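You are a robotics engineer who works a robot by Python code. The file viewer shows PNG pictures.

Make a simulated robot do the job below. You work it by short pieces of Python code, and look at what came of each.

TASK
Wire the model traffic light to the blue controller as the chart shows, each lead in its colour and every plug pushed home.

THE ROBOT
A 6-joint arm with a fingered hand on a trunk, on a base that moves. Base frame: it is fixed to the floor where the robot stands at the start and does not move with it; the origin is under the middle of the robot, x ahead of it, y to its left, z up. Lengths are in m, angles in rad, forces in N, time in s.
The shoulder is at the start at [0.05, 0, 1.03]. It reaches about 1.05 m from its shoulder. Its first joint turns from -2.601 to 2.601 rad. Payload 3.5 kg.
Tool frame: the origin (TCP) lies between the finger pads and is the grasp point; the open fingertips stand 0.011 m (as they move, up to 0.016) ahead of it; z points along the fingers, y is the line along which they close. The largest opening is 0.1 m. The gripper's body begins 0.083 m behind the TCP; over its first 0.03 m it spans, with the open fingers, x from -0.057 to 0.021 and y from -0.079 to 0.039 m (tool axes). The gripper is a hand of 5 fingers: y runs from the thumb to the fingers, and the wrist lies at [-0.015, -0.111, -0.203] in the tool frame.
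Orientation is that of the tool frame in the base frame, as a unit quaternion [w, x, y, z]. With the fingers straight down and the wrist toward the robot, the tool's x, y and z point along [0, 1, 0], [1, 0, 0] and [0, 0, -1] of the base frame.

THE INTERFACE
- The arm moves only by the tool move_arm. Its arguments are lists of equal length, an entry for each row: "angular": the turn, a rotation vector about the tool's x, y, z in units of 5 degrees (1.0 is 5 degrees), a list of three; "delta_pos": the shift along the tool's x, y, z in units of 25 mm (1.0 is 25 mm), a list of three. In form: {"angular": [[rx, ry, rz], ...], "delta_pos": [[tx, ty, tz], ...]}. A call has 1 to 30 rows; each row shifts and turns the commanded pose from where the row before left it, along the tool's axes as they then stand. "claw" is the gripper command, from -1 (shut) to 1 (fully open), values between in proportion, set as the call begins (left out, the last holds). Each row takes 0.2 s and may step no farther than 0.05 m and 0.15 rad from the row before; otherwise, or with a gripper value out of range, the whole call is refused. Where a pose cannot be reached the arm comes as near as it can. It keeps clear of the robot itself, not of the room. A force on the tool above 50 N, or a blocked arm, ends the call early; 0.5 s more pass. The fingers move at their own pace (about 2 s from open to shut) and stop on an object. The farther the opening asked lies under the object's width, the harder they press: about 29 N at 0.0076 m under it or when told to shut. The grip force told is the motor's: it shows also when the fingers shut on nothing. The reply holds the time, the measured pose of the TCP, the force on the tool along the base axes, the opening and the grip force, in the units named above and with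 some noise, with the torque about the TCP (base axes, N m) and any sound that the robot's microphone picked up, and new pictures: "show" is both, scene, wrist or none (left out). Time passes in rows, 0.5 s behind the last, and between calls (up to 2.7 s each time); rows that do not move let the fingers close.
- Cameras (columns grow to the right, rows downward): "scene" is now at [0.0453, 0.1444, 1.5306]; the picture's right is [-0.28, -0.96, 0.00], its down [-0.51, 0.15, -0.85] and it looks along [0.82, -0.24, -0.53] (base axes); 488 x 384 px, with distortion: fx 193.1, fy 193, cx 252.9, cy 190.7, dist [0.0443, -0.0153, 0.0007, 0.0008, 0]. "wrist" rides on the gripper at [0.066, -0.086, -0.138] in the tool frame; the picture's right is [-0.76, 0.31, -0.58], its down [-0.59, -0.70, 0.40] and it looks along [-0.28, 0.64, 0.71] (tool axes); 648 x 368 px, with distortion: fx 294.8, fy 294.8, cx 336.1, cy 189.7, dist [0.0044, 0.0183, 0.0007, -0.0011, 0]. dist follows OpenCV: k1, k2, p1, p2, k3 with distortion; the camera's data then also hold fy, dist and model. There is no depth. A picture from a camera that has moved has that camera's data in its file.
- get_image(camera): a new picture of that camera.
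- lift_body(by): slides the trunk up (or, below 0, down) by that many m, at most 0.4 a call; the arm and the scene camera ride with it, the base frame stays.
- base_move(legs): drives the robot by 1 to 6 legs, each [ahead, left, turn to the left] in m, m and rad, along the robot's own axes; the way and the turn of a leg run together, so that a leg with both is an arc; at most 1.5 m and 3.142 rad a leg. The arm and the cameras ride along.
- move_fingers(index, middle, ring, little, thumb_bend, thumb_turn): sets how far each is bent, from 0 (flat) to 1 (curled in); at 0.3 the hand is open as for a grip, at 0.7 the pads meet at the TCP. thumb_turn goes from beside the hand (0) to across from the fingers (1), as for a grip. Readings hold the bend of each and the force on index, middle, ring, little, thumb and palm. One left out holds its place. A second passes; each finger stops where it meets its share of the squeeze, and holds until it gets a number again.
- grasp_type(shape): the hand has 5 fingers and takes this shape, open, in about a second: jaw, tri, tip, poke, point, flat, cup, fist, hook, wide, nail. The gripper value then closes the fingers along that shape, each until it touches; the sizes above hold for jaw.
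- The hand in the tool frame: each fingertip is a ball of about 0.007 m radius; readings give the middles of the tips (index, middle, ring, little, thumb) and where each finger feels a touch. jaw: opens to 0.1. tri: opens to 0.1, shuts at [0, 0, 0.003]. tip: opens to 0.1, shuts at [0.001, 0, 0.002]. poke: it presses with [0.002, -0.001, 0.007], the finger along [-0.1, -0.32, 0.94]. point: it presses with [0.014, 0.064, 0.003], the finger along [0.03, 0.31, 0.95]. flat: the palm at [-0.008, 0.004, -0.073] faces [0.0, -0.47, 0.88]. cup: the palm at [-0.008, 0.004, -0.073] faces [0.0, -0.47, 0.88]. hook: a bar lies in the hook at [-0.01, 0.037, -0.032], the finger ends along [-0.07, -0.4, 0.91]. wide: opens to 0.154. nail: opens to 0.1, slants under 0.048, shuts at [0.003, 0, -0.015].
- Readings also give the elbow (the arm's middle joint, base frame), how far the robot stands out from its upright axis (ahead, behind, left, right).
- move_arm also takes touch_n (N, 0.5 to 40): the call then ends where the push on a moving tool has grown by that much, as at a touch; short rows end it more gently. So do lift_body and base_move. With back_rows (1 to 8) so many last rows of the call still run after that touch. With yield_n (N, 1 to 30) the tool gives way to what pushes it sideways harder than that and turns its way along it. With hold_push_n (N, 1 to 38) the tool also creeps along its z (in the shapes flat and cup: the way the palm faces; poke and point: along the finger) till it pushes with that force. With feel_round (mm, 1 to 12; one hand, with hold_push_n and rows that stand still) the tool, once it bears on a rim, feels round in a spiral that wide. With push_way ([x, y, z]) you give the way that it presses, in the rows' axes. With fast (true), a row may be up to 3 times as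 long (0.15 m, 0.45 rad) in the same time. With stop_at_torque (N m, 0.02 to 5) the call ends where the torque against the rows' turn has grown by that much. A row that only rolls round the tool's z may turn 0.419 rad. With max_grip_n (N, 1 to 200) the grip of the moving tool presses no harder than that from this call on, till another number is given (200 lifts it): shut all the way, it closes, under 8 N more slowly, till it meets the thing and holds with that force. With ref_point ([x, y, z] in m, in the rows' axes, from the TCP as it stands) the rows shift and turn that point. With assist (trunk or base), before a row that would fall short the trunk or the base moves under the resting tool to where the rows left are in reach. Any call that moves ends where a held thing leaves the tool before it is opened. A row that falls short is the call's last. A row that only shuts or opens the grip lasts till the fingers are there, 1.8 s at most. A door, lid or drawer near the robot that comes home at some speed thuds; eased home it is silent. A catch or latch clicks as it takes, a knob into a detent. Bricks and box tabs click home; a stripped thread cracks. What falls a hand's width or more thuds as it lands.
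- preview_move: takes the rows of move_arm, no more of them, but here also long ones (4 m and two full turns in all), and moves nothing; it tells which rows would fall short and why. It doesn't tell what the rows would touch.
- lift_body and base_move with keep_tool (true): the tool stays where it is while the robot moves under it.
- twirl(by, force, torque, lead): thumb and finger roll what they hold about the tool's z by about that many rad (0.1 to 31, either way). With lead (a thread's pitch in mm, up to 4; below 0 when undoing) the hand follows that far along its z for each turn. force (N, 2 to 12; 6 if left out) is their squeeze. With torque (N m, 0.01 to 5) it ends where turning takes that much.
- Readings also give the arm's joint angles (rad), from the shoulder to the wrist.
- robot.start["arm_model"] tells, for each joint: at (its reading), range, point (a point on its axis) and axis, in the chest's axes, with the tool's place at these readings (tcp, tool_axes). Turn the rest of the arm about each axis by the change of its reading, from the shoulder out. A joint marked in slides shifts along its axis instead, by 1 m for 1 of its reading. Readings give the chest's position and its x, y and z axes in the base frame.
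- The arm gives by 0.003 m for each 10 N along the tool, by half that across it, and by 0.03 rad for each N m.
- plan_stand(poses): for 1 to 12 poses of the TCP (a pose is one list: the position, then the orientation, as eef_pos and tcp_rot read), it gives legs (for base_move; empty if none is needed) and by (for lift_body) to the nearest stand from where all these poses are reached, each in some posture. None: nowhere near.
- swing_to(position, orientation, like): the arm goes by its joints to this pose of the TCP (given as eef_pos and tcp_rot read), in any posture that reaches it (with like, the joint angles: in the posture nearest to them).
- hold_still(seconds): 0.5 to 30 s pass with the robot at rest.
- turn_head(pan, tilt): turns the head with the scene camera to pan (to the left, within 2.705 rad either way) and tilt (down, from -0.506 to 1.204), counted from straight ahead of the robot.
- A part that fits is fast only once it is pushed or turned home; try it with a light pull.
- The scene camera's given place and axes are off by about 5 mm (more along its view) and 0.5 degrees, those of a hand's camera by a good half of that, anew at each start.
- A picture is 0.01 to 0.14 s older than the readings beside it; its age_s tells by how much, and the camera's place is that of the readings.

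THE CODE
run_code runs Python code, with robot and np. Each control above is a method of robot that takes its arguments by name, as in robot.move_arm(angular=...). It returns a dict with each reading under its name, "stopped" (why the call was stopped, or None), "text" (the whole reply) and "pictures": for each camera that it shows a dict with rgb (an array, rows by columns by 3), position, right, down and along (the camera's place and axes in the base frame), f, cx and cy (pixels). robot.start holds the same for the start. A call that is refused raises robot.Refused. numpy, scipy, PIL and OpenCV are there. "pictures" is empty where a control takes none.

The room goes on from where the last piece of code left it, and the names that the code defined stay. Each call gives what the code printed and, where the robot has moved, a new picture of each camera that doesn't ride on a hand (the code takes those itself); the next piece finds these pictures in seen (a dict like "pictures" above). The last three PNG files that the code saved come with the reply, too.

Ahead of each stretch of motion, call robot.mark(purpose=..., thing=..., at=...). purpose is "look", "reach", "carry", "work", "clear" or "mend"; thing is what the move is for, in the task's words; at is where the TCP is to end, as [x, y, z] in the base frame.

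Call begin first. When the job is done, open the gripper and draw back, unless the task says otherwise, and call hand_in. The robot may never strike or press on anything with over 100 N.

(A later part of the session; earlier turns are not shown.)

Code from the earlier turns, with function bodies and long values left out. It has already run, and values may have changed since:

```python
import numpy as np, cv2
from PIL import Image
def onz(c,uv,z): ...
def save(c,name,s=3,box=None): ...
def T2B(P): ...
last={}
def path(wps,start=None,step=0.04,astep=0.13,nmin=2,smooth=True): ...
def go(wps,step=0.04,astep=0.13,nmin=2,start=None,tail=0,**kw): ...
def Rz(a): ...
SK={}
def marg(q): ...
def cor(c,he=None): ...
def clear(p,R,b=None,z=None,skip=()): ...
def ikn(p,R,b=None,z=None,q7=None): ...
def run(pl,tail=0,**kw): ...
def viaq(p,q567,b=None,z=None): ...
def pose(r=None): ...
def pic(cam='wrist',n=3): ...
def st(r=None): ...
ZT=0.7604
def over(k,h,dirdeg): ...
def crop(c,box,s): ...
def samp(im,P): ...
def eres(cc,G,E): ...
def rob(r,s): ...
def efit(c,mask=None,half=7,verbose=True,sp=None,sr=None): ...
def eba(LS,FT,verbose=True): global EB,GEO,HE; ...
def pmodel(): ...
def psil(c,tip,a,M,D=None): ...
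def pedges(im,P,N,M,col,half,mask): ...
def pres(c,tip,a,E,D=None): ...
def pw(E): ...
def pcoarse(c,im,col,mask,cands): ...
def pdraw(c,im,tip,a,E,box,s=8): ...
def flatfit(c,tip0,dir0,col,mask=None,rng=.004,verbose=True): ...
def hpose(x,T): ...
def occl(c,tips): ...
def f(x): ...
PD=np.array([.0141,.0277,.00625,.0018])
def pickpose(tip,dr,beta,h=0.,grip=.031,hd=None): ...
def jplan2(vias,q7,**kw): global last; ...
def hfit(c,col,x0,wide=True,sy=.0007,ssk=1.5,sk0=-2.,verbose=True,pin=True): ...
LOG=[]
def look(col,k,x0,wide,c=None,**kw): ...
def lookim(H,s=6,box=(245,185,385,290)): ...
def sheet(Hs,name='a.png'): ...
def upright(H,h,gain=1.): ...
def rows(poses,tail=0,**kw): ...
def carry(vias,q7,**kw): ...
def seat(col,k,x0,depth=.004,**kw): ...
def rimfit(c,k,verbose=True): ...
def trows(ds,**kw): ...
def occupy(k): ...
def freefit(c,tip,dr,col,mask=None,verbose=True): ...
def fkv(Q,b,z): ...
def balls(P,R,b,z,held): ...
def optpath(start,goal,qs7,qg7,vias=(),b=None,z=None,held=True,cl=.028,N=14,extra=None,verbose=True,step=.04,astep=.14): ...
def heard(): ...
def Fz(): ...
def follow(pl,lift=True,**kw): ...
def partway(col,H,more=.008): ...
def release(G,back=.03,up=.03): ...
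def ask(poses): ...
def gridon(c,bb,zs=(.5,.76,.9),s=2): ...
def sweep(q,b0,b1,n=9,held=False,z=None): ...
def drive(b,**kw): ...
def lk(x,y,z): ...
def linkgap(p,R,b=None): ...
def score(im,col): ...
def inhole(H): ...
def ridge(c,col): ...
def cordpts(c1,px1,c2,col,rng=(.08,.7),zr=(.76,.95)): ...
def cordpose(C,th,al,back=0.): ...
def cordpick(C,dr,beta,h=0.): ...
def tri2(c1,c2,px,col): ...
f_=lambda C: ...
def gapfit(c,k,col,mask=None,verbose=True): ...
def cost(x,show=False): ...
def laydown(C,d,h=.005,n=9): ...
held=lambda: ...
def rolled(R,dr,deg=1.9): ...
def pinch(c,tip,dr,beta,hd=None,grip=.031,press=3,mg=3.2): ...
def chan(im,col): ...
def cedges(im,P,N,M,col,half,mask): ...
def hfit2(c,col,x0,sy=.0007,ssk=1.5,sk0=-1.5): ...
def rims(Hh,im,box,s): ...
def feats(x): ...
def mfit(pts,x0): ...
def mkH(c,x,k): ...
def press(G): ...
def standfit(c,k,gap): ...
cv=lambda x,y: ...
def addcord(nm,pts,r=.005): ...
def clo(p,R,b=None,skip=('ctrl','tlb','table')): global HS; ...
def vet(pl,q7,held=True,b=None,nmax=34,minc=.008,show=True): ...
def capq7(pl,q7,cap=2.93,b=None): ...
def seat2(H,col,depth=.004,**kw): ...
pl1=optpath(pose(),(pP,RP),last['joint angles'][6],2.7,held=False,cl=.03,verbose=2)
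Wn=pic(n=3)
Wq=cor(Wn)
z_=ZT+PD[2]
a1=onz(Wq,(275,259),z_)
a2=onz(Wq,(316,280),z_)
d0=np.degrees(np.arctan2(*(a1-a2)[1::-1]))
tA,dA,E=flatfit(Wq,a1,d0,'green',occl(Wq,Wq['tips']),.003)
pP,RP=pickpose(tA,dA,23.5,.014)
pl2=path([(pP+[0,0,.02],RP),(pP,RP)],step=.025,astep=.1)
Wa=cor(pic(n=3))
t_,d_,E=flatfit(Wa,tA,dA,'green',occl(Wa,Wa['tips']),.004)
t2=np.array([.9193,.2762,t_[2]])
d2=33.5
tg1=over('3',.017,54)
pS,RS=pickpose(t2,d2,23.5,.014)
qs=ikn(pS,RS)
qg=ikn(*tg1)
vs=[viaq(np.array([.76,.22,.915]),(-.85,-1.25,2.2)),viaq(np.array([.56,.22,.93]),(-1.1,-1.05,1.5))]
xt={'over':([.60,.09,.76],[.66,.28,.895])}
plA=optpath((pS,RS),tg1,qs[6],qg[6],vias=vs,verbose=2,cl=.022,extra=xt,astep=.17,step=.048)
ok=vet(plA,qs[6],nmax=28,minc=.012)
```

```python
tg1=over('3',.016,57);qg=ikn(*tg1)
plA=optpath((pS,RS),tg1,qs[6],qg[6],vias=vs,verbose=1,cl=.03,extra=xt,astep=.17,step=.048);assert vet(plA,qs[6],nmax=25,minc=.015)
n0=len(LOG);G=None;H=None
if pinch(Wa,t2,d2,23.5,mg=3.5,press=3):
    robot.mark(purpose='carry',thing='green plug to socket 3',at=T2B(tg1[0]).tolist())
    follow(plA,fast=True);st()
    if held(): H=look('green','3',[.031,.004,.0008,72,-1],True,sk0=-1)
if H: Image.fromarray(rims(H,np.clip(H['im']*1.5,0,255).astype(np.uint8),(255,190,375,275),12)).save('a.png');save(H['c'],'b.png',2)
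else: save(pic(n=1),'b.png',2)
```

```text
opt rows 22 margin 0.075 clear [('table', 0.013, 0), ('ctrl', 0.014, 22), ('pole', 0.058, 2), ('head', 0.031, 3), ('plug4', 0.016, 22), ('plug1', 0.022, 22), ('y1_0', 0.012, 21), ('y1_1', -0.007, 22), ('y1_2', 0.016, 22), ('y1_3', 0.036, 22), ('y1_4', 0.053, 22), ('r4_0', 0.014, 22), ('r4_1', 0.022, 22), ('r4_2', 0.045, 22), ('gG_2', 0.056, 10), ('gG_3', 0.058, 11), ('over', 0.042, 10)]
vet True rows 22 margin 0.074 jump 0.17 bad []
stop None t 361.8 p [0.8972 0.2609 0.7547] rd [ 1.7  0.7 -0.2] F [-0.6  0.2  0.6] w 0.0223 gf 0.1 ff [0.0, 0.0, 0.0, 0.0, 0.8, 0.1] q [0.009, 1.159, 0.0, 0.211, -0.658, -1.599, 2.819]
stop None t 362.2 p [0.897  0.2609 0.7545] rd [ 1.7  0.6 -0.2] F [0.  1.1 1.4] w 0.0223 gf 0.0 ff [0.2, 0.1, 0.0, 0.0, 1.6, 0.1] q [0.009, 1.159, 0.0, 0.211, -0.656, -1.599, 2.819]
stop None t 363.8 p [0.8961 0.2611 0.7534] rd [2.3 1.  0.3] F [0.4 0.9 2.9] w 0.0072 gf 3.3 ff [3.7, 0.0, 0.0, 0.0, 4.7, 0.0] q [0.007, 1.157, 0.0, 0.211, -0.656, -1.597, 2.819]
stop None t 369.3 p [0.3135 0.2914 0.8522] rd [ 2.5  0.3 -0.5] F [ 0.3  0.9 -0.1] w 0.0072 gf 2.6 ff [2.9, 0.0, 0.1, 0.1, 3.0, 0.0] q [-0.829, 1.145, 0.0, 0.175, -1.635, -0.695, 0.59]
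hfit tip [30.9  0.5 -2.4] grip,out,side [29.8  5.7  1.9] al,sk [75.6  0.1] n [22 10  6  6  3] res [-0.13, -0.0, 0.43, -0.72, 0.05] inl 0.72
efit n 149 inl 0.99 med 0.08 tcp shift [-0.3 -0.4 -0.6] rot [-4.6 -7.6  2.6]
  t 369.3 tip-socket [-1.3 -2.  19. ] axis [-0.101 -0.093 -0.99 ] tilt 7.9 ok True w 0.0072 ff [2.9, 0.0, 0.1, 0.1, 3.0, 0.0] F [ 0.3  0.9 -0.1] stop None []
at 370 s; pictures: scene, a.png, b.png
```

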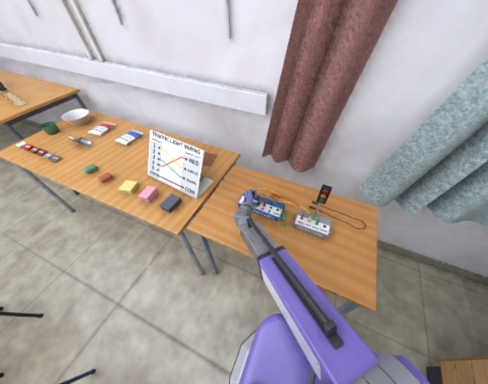

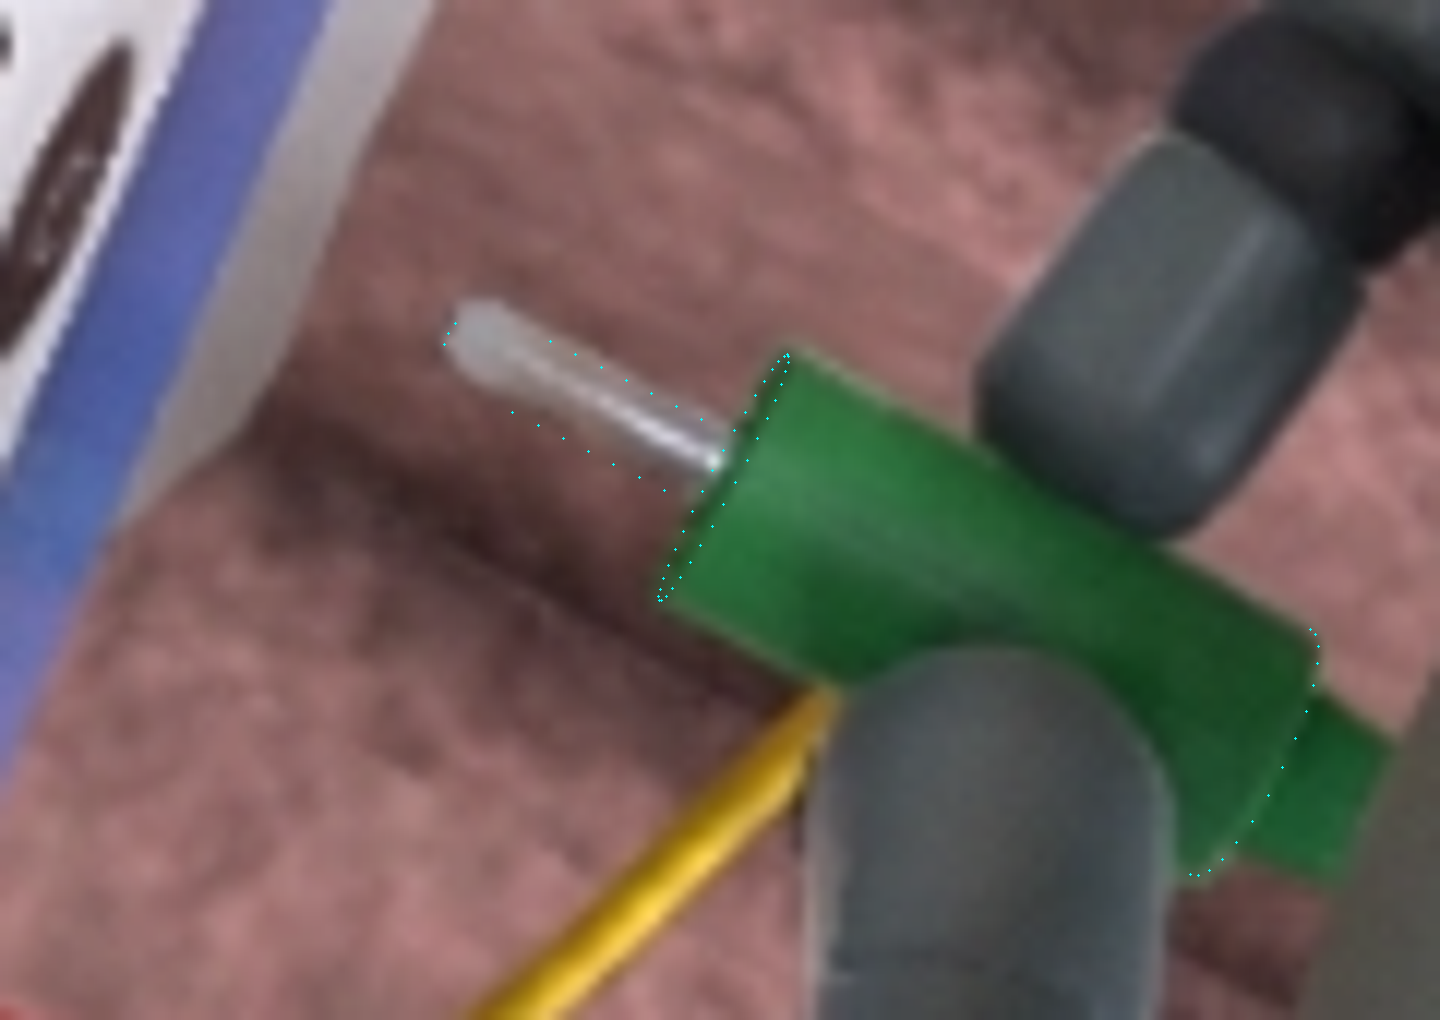

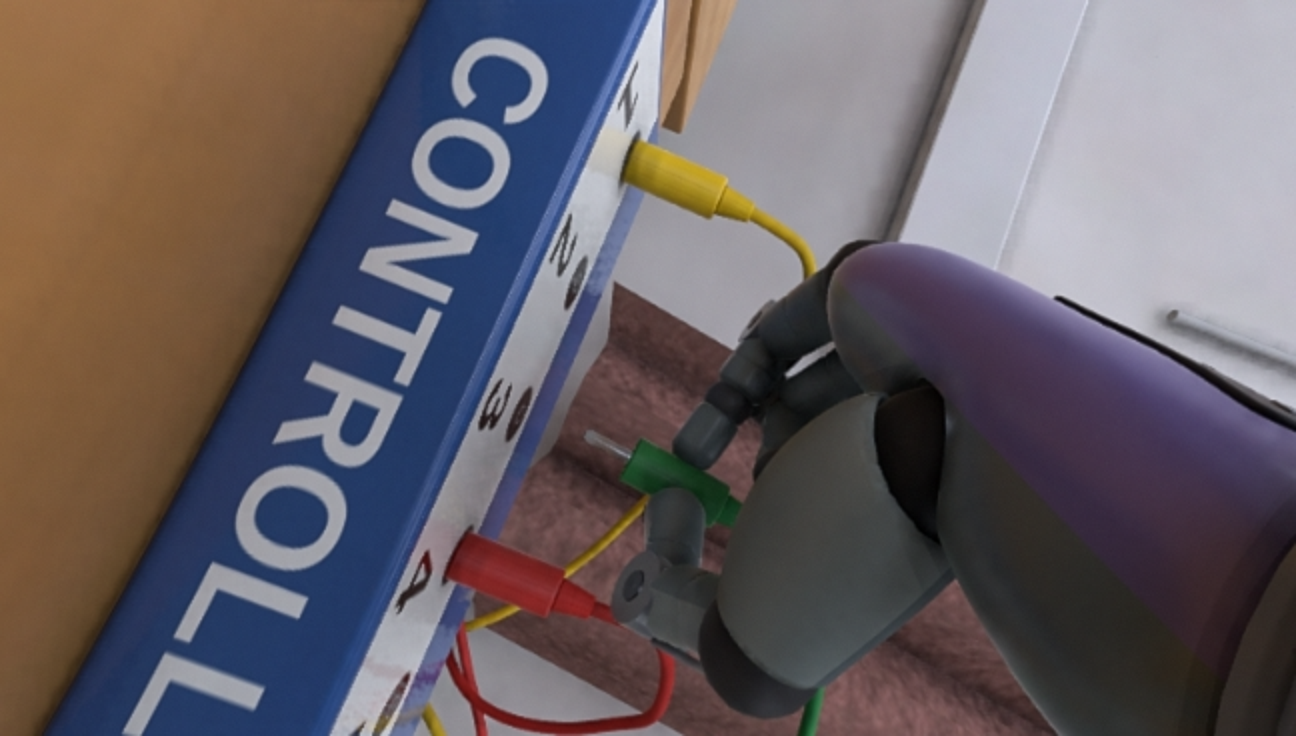

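```python
cv=lambda x,y:np.array([255+x/12-.5,190+y/12-.5]);T=H['c']['tips']
xn=mfit([(443,325),(790,345),(660,600),(735,478),(715,468),(1305,625),(1190,878),(1288,755)],H['x'])
for g_ in(.6,.8,1):
    p,R=upright(H,-.012,g_);print(g_,ikn(p,R).round(2),clo(p,R,skip=())[:5])
```

```text
[31.4  0.  -3.4] [30.1  4.6  1.5] [75.6  0.2] [[0.2, 0.2], [-0.2, 0.3], [-0.2, -0.3], [-0.0, -0.0], [-0.2, -0.2], [0.7, 0.0], [0.3, -0.5], [-0.1, 0.8]]
0.6 [-0.84  1.09  0.    0.2  -1.75 -0.74  0.65] [(0.009, 'ctrl', 'thumb'), (0.01, 'plug1', 'idx'), (0.01, 'y1_0', 'idx'), (0.012, 'plug4', 'thumb'), (0.016, 'r4_0', 'thumb')]
0.8 [-0.84  1.08  0.    0.2  -1.77 -0.76  0.65] [(0.009, 'ctrl', 'thumb'), (0.009, 'plug1', 'idx'), (0.009, 'y1_0', 'idx'), (0.012, 'plug4', 'thumb'), (0.016, 'y1_1', 'ring')]
1 [-0.85  1.08  0.    0.2  -1.79 -0.78  0.65] [(0.008, 'plug1', 'idx'), (0.009, 'ctrl', 'thumb'), (0.009, 'y1_0', 'idx'), (0.013, 'plug4', 'thumb'), (0.013, 'table', 'cam')]
at 370 s; pictures: none, as the robot has not moved
```

```python
xm=(xn+H['x'])/2;c1=H['c']
def setx(H,x):
    H=dict(H);H['x']=x;H['tip'],H['a']=hpose(x,H['c']['tips']);H['T']=H['p']+H['R']@H['tip'];H['A']=H['R']@H['a'];H['off']=H['T']-SK[H['k']];H['tilt']=np.degrees(np.arccos(-H['A'][2]));return H
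H=setx(H,xm);p,R=upright(H,.004,.8);go([(p+[0,0,.005],R),(p,R)],start=(H['p'],H['R']),step=.007,astep=.08)
H2=look('green','3',xm,False,sk0=0,ssk=.5);H2f=setx(H2,xm);print((H2f['off']*1000).round(1),'expected pose',p,H2['p'])
Image.fromarray(np.hstack([crop(dict(rgb=np.clip(c['rgb']*1.5,0,255).astype(np.uint8)),(260,170,380,290),7) for c in(c1,H2['c'])])).save('a.png')
```

```text
hfit tip [30.8  1.  -2.5] grip,out,side [29.6  6.2  2.4] al,sk [76.9  0.1] n [23 10  6 11  3] res [-0.03, 0.01, 0.17, -0.06, -0.04] inl 0.74
efit n 104 inl 0.9 med 0.16 tcp shift [ 0.2  0.8 -0.5] rot [-1.5 -0.  -0.7]
  t 370.8 tip-socket [-0.1  1.5  5.2] axis [-0.04  -0.034 -0.999] tilt 3.0 ok True w 0.0072 ff [2.7, 0.1, 0.0, 0.1, 2.7, 0.1] F [0.8 0.7 0.3] stop None []
[0.3 0.7 5. ] expected pose [0.314  0.2915 0.8383] [0.3144 0.2922 0.8393]
at 371 s; pictures: scene, a.png
```

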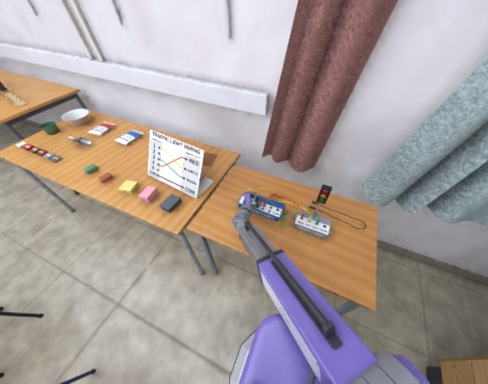

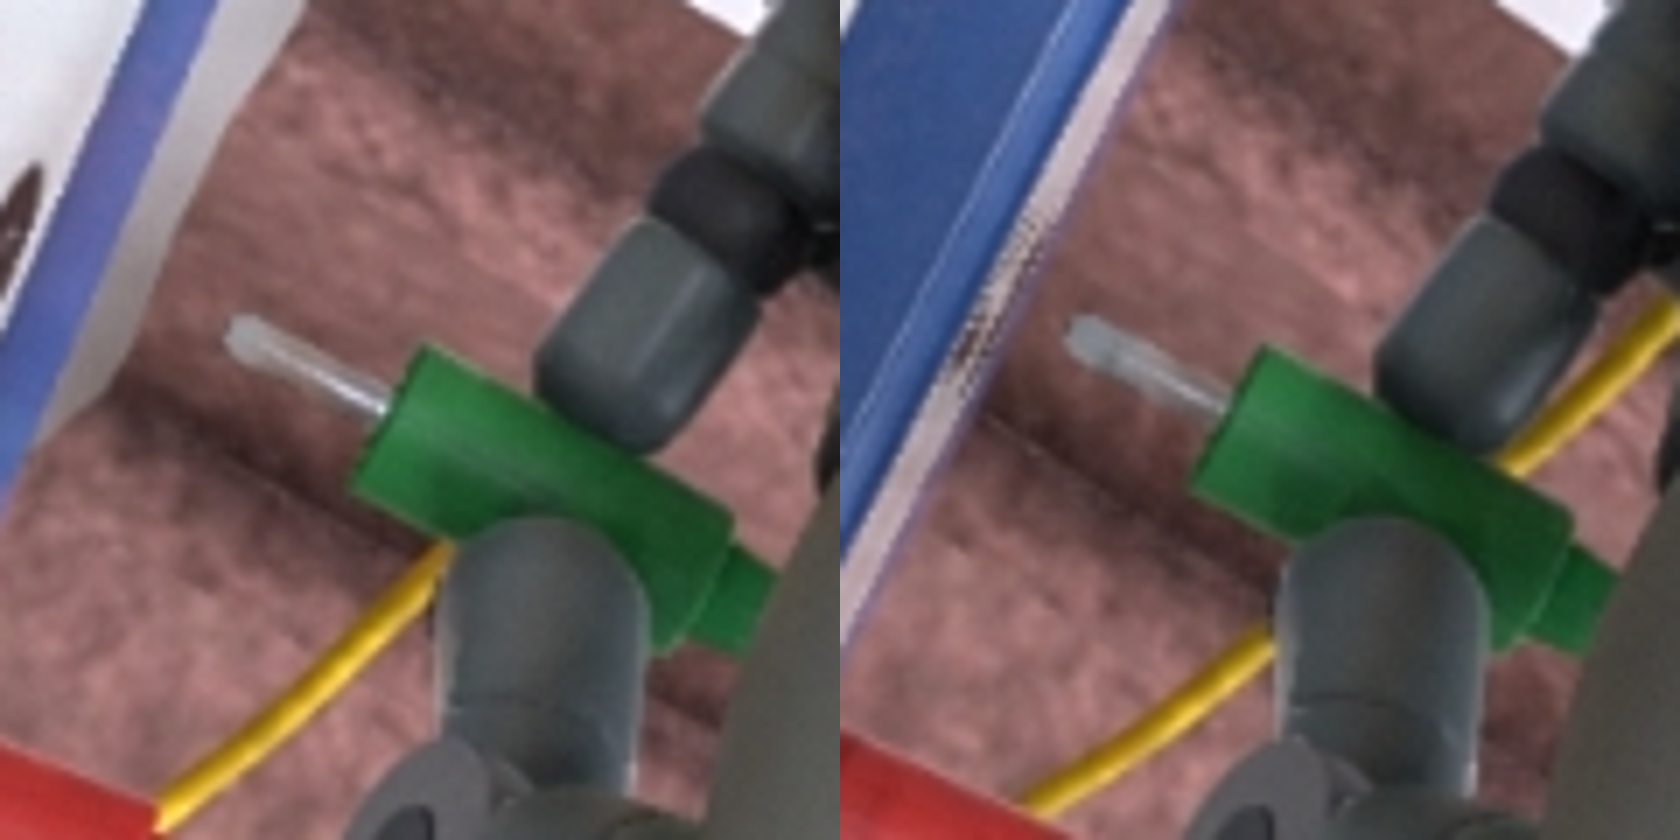

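```python
H=H2f;p,R=upright(H,0,0);h=H['off'][2];depth=.0042;zs=np.r_[h-.0005,np.arange(h-.0017,-depth,-.0012),-depth];x_=H2['x']
rows([(H['p'],H['R'])]+[(p+[0,0,z_],R) for z_ in zs],touch_n=2.8)
n1=len(LOG);H=look('green','3',x_,False,pin=False,sk0=0,ssk=.5);G=None
if not last['stopped'] and abs(H['x'][0]-x_[0])<.001 and abs(H['x'][3]-x_[3])<4:
    H=setx(H,xm);H['off'][2]=np.clip(H['off'][2],-.0046,-.0036);G=partway('green',H,.0082)
sheet(LOG[n1:]);save(pic(n=1),'b.png',2)
```

```text
hfit tip [29.5  1.4 -0.7] grip,out,side [29.4  6.6  2.2] al,sk [72.5  0.1] n [21 10  6  0  0] res [-0.02, -0.0, 0.01, None, None] inl 0.78
efit n 91 inl 0.82 med 0.24 tcp shift [-1.2  0.2 -1.5] rot [ 1.2 -0.3  2.5]
  t 373.7 tip-socket [ 0.   3.3 -3.4] axis [ 0.002  0.03  -1.   ] tilt 1.7 ok True w 0.0076 ff [3.8, 0.1, 0.1, 0.0, 3.9, 0.1] F [ 0.  -0.7  1.5] stop stopped in row 9: the force on the tool changed by ["stopped in row 9: the force on the tool changed by as much as was asked; the commanded pose now lies on the row's line, as far along as the tool got"]
at 374 s; pictures: scene, a.png, b.png
```

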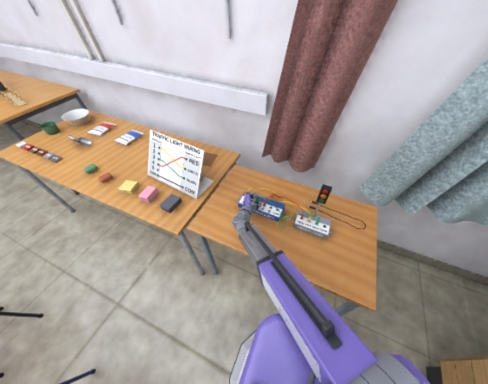

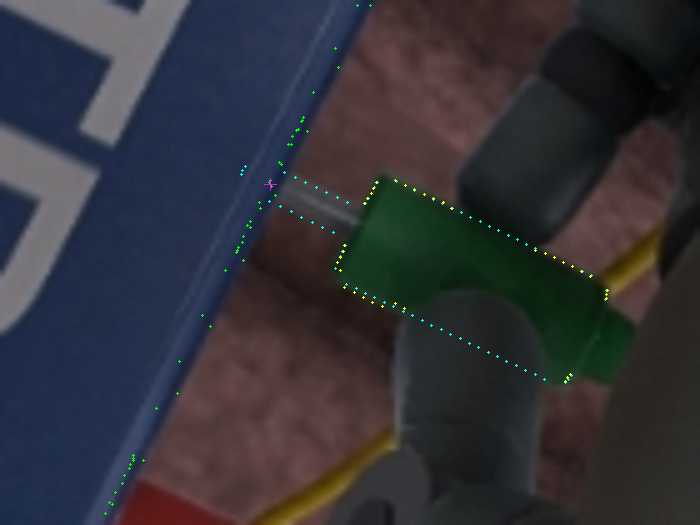

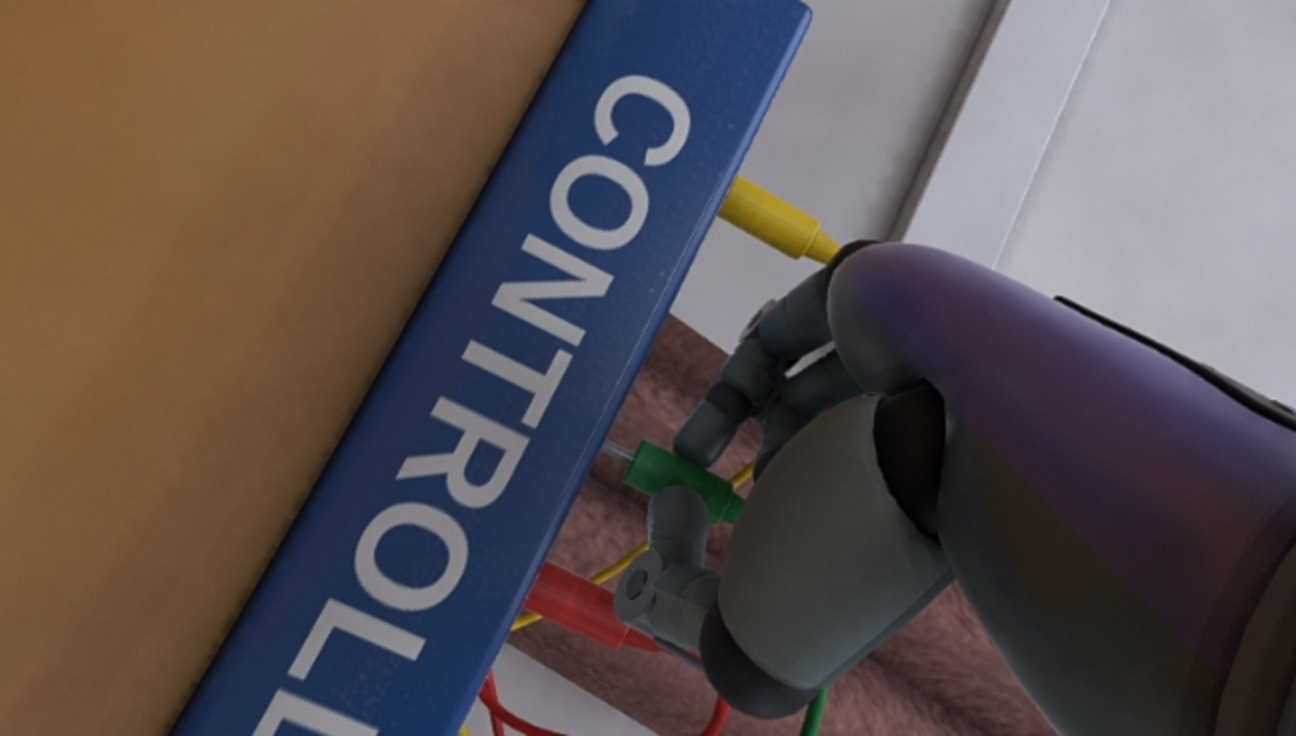

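```python
x2=H['x'].copy();x2[1]=.005;H['x']=x2;H['off'][2]=-.0038
G=partway('green',H,.0085);Wc=G['c']
Image.fromarray(rims(G,np.clip(Wc['rgb']*1.6,0,255).astype(np.uint8),(270,180,390,285),10)).save('a.png');save(Wc,'b.png',2)
```

```text
stop None t 375.1 p [0.3136 0.2899 0.8248] rd [ 1.1 -1.  -2.8] F [-0.1  0.6  6.5] w 0.0058 gf 7.4 ff [8.1, 0.0, 0.0, 0.0, 7.7, 0.1] q [-0.845, 1.084, 0.0, 0.195, -1.78, -0.761, 0.668]
hfit tip [36.3  2.  -3.2] grip,out,side [35.6  0.6  1. ] al,sk [72.1  1.5] n [44 10  6  0  0] res [-0.05, 0.01, 0.05, None, None] inl 0.87
  gap 6.1 dz 1.9 xy [0.4 4.3] axis [-0.016  0.05  -0.999]
at 377 s; pictures: scene, a.png, b.png
```

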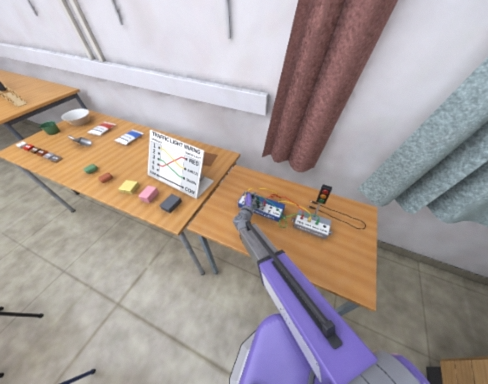

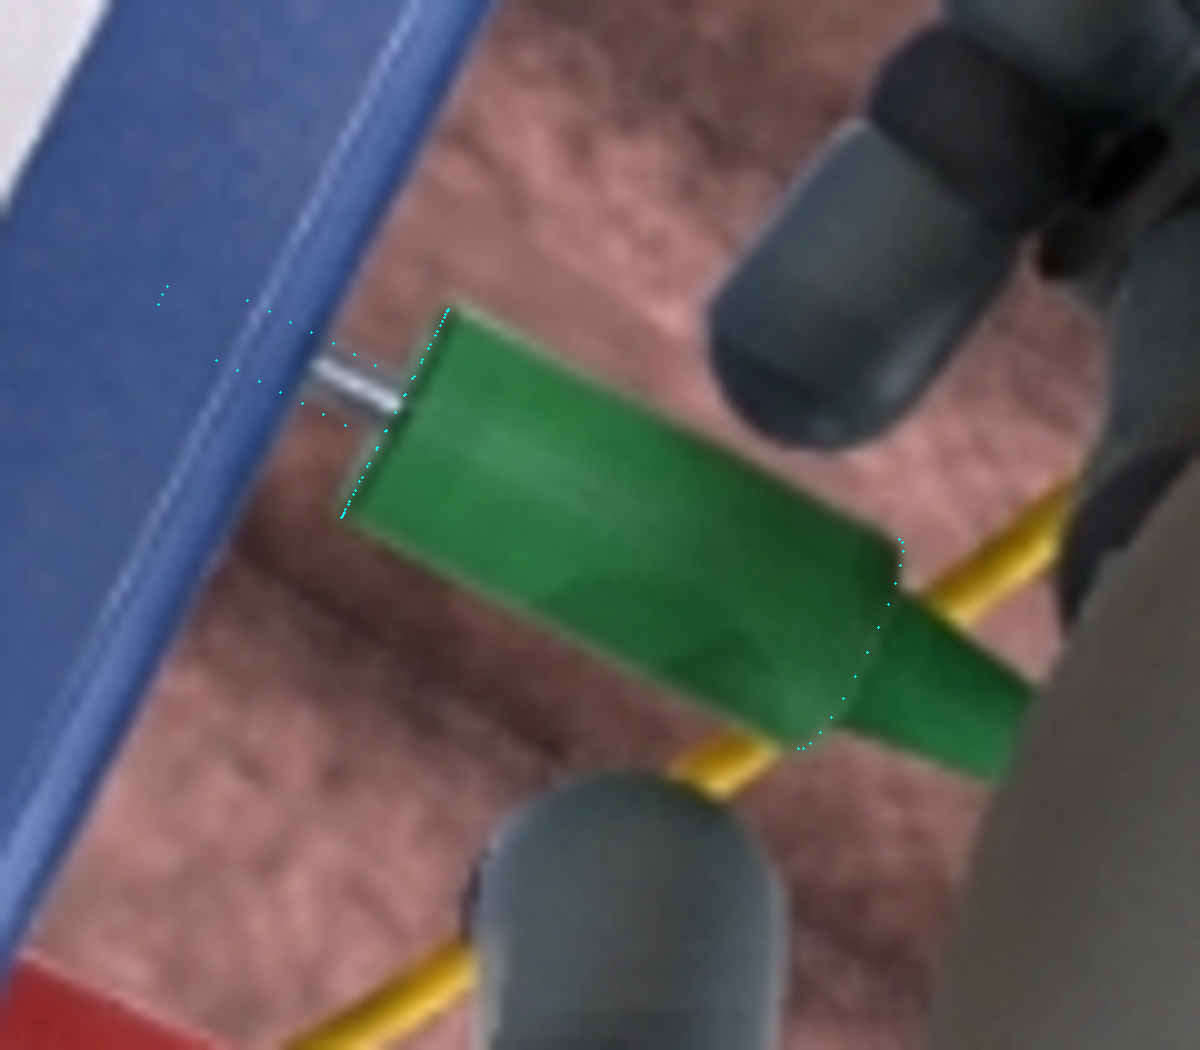

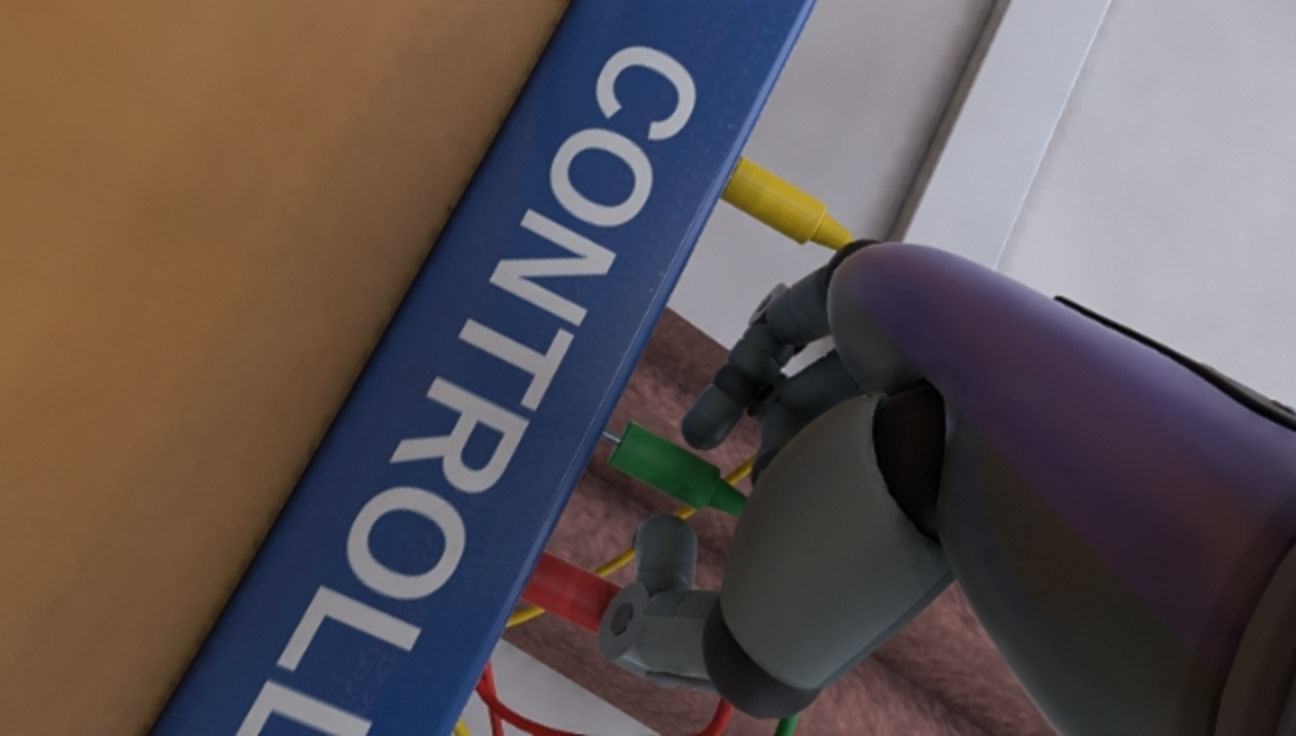

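```python
G['gap']=.006;print(press(G))
ims=[crop(dict(rgb=np.clip(G[k_]['rgb']*1.5,0,255).astype(np.uint8)),(270,170,390,290),6) for k_ in('c1','c2') if k_ in G]
Image.fromarray(np.hstack(ims)).save('a.png');Sn=pic('scene',n=4);save(Sn,'b.png',9,(220,170,380,270))
```

```text
stop None t 378.8 p [0.317  0.2966 0.8333] rd [ 1.3 -1.8 -3.4] F [-0.1  0.1  0.2] w 0.006 gf 17.8 ff [17.2, 0.0, 0.1, 0.0, 17.5, 0.0] q [-0.834, 1.096, 0.0, 0.194, -1.773, -0.75, 0.653]
stop None t 380.6 p [0.3156 0.2966 0.8241] rd [ 2.3 -0.8 -1.1] F [ 0.4 -0.3 10.2] w 0.006 gf 18.1 ff [18.6, 0.1, 0.0, 0.0, 18.6, 0.0] q [-0.836, 1.086, 0.0, 0.197, -1.784, -0.754, 0.668]
    ['heard: snap']
stop None t 381.6 p [0.3174 0.2974 0.8282] rd [ 0.5 -0.5 -2.2] F [-0.1 -1.1 -1.5] w 0.006 gf 18.4 ff [17.6, 0.0, 0.1, 0.0, 18.5, 0.0] q [-0.834, 1.091, 0.0, 0.195, -1.78, -0.752, 0.66]
True
at 382 s; pictures: scene, a.png, b.png
```

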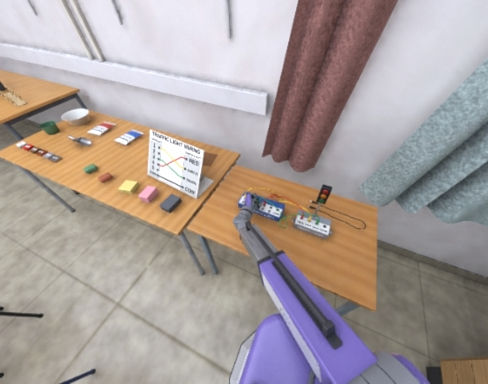

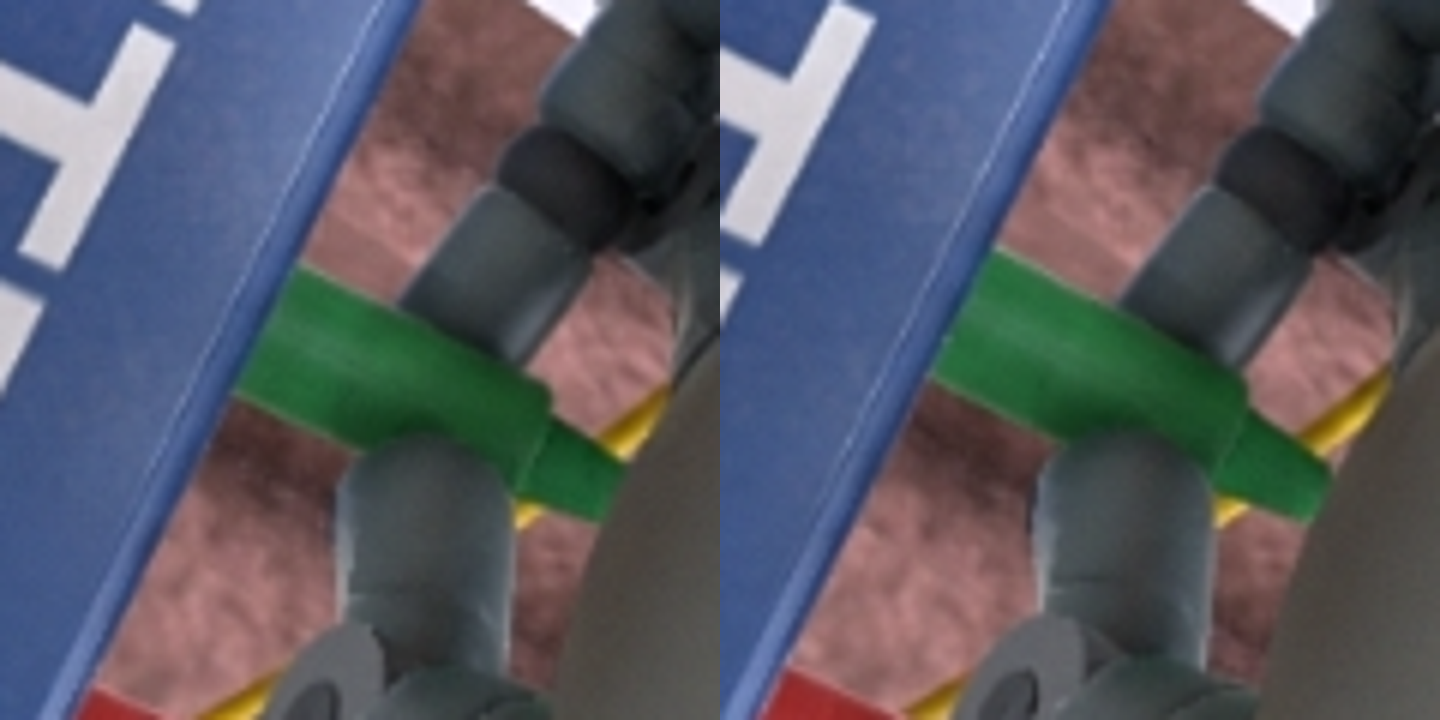

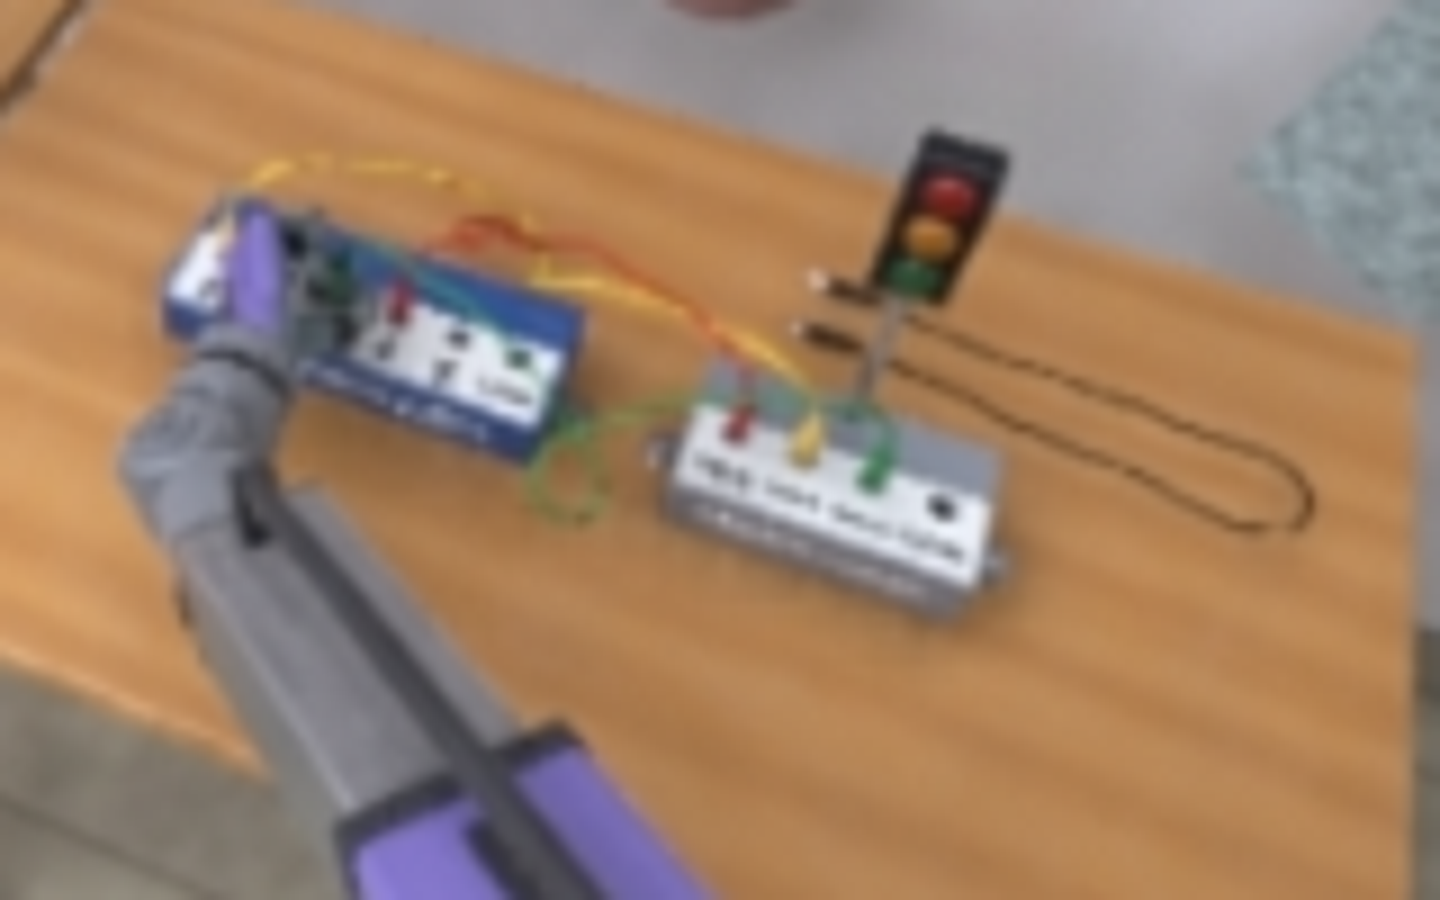

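```python
p,R=pose();occupy('3');D=lambda a,l:Rz(a)@np.array([l,0,0])
W_=[p,p];
for a,l,dz_ in((246,.007,.001),(255,.014,.002),(270,.018,.008),(270,.02,.018)): W_.append(W_[-1]+D(a,l)+[0,0,dz_])
for w in np.array([W_[i]+(W_[i+1]-W_[i])*t for i in range(1,5) for t in(.5,1)]): print(clo(w,R,skip=('table','ctrl'))[:3],round(marg(ikn(w,R)),2))
```

```text
[(-0.002, 'plug3', 'mid'), (0.009, 'plug4', 'thumb'), (0.01, 'y1_0', 'idx')] 0.43
[(-0.0, 'plug3', 'mid'), (0.009, 'y1_0', 'idx'), (0.01, 'plug1', 'idx')] 0.43
[(0.005, 'plug3', 'mid'), (0.007, 'y1_0', 'idx'), (0.008, 'plug1', 'idx')] 0.43
[(0.007, 'plug3', 'idx'), (0.007, 'y1_0', 'idx'), (0.008, 'plug1', 'idx')] 0.43
[(0.01, 'plug3', 'idx'), (0.013, 'plug1', 'idx'), (0.013, 'y1_0', 'idx')] 0.43
[(0.016, 'plug3', 'idx'), (0.02, 'plug1', 'idx'), (0.02, 'y1_0', 'idx')] 0.43
[(0.026, 'plug3', 'idx'), (0.03, 'y1_0', 'idx'), (0.031, 'plug1', 'idx')] 0.44
[(0.037, 'plug3', 'idx'), (0.039, 'y1_0', 'idx'), (0.042, 'y1_1', 'idx')] 0.45
at 382 s; pictures: none, as the robot has not moved
```

```python
robot.mark(purpose='clear',thing='green plug in socket 3',at=T2B(W_[-1]).tolist())
r=rows([(w,R) for w in W_],claw=-.56);st()
Wn=pic(n=3);save(Wn,'a.png',2);Sn=pic('scene',n=6);save(Sn,'b.png',12,(230,175,345,255))
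```

```text
stop None t 384.1 p [0.3109 0.2386 0.8587] rd [ 1.3 -0.2 -0.8] F [-0.5 -0.2  0.5] w 0.0218 gf 0.1 ff [0.0, 0.1, 0.0, 0.1, 0.0, 0.0] q [-0.916, 1.11, 0.0, 0.152, -1.71, -0.819, 0.616]
at 384 s; pictures: scene, a.png, b.png
```

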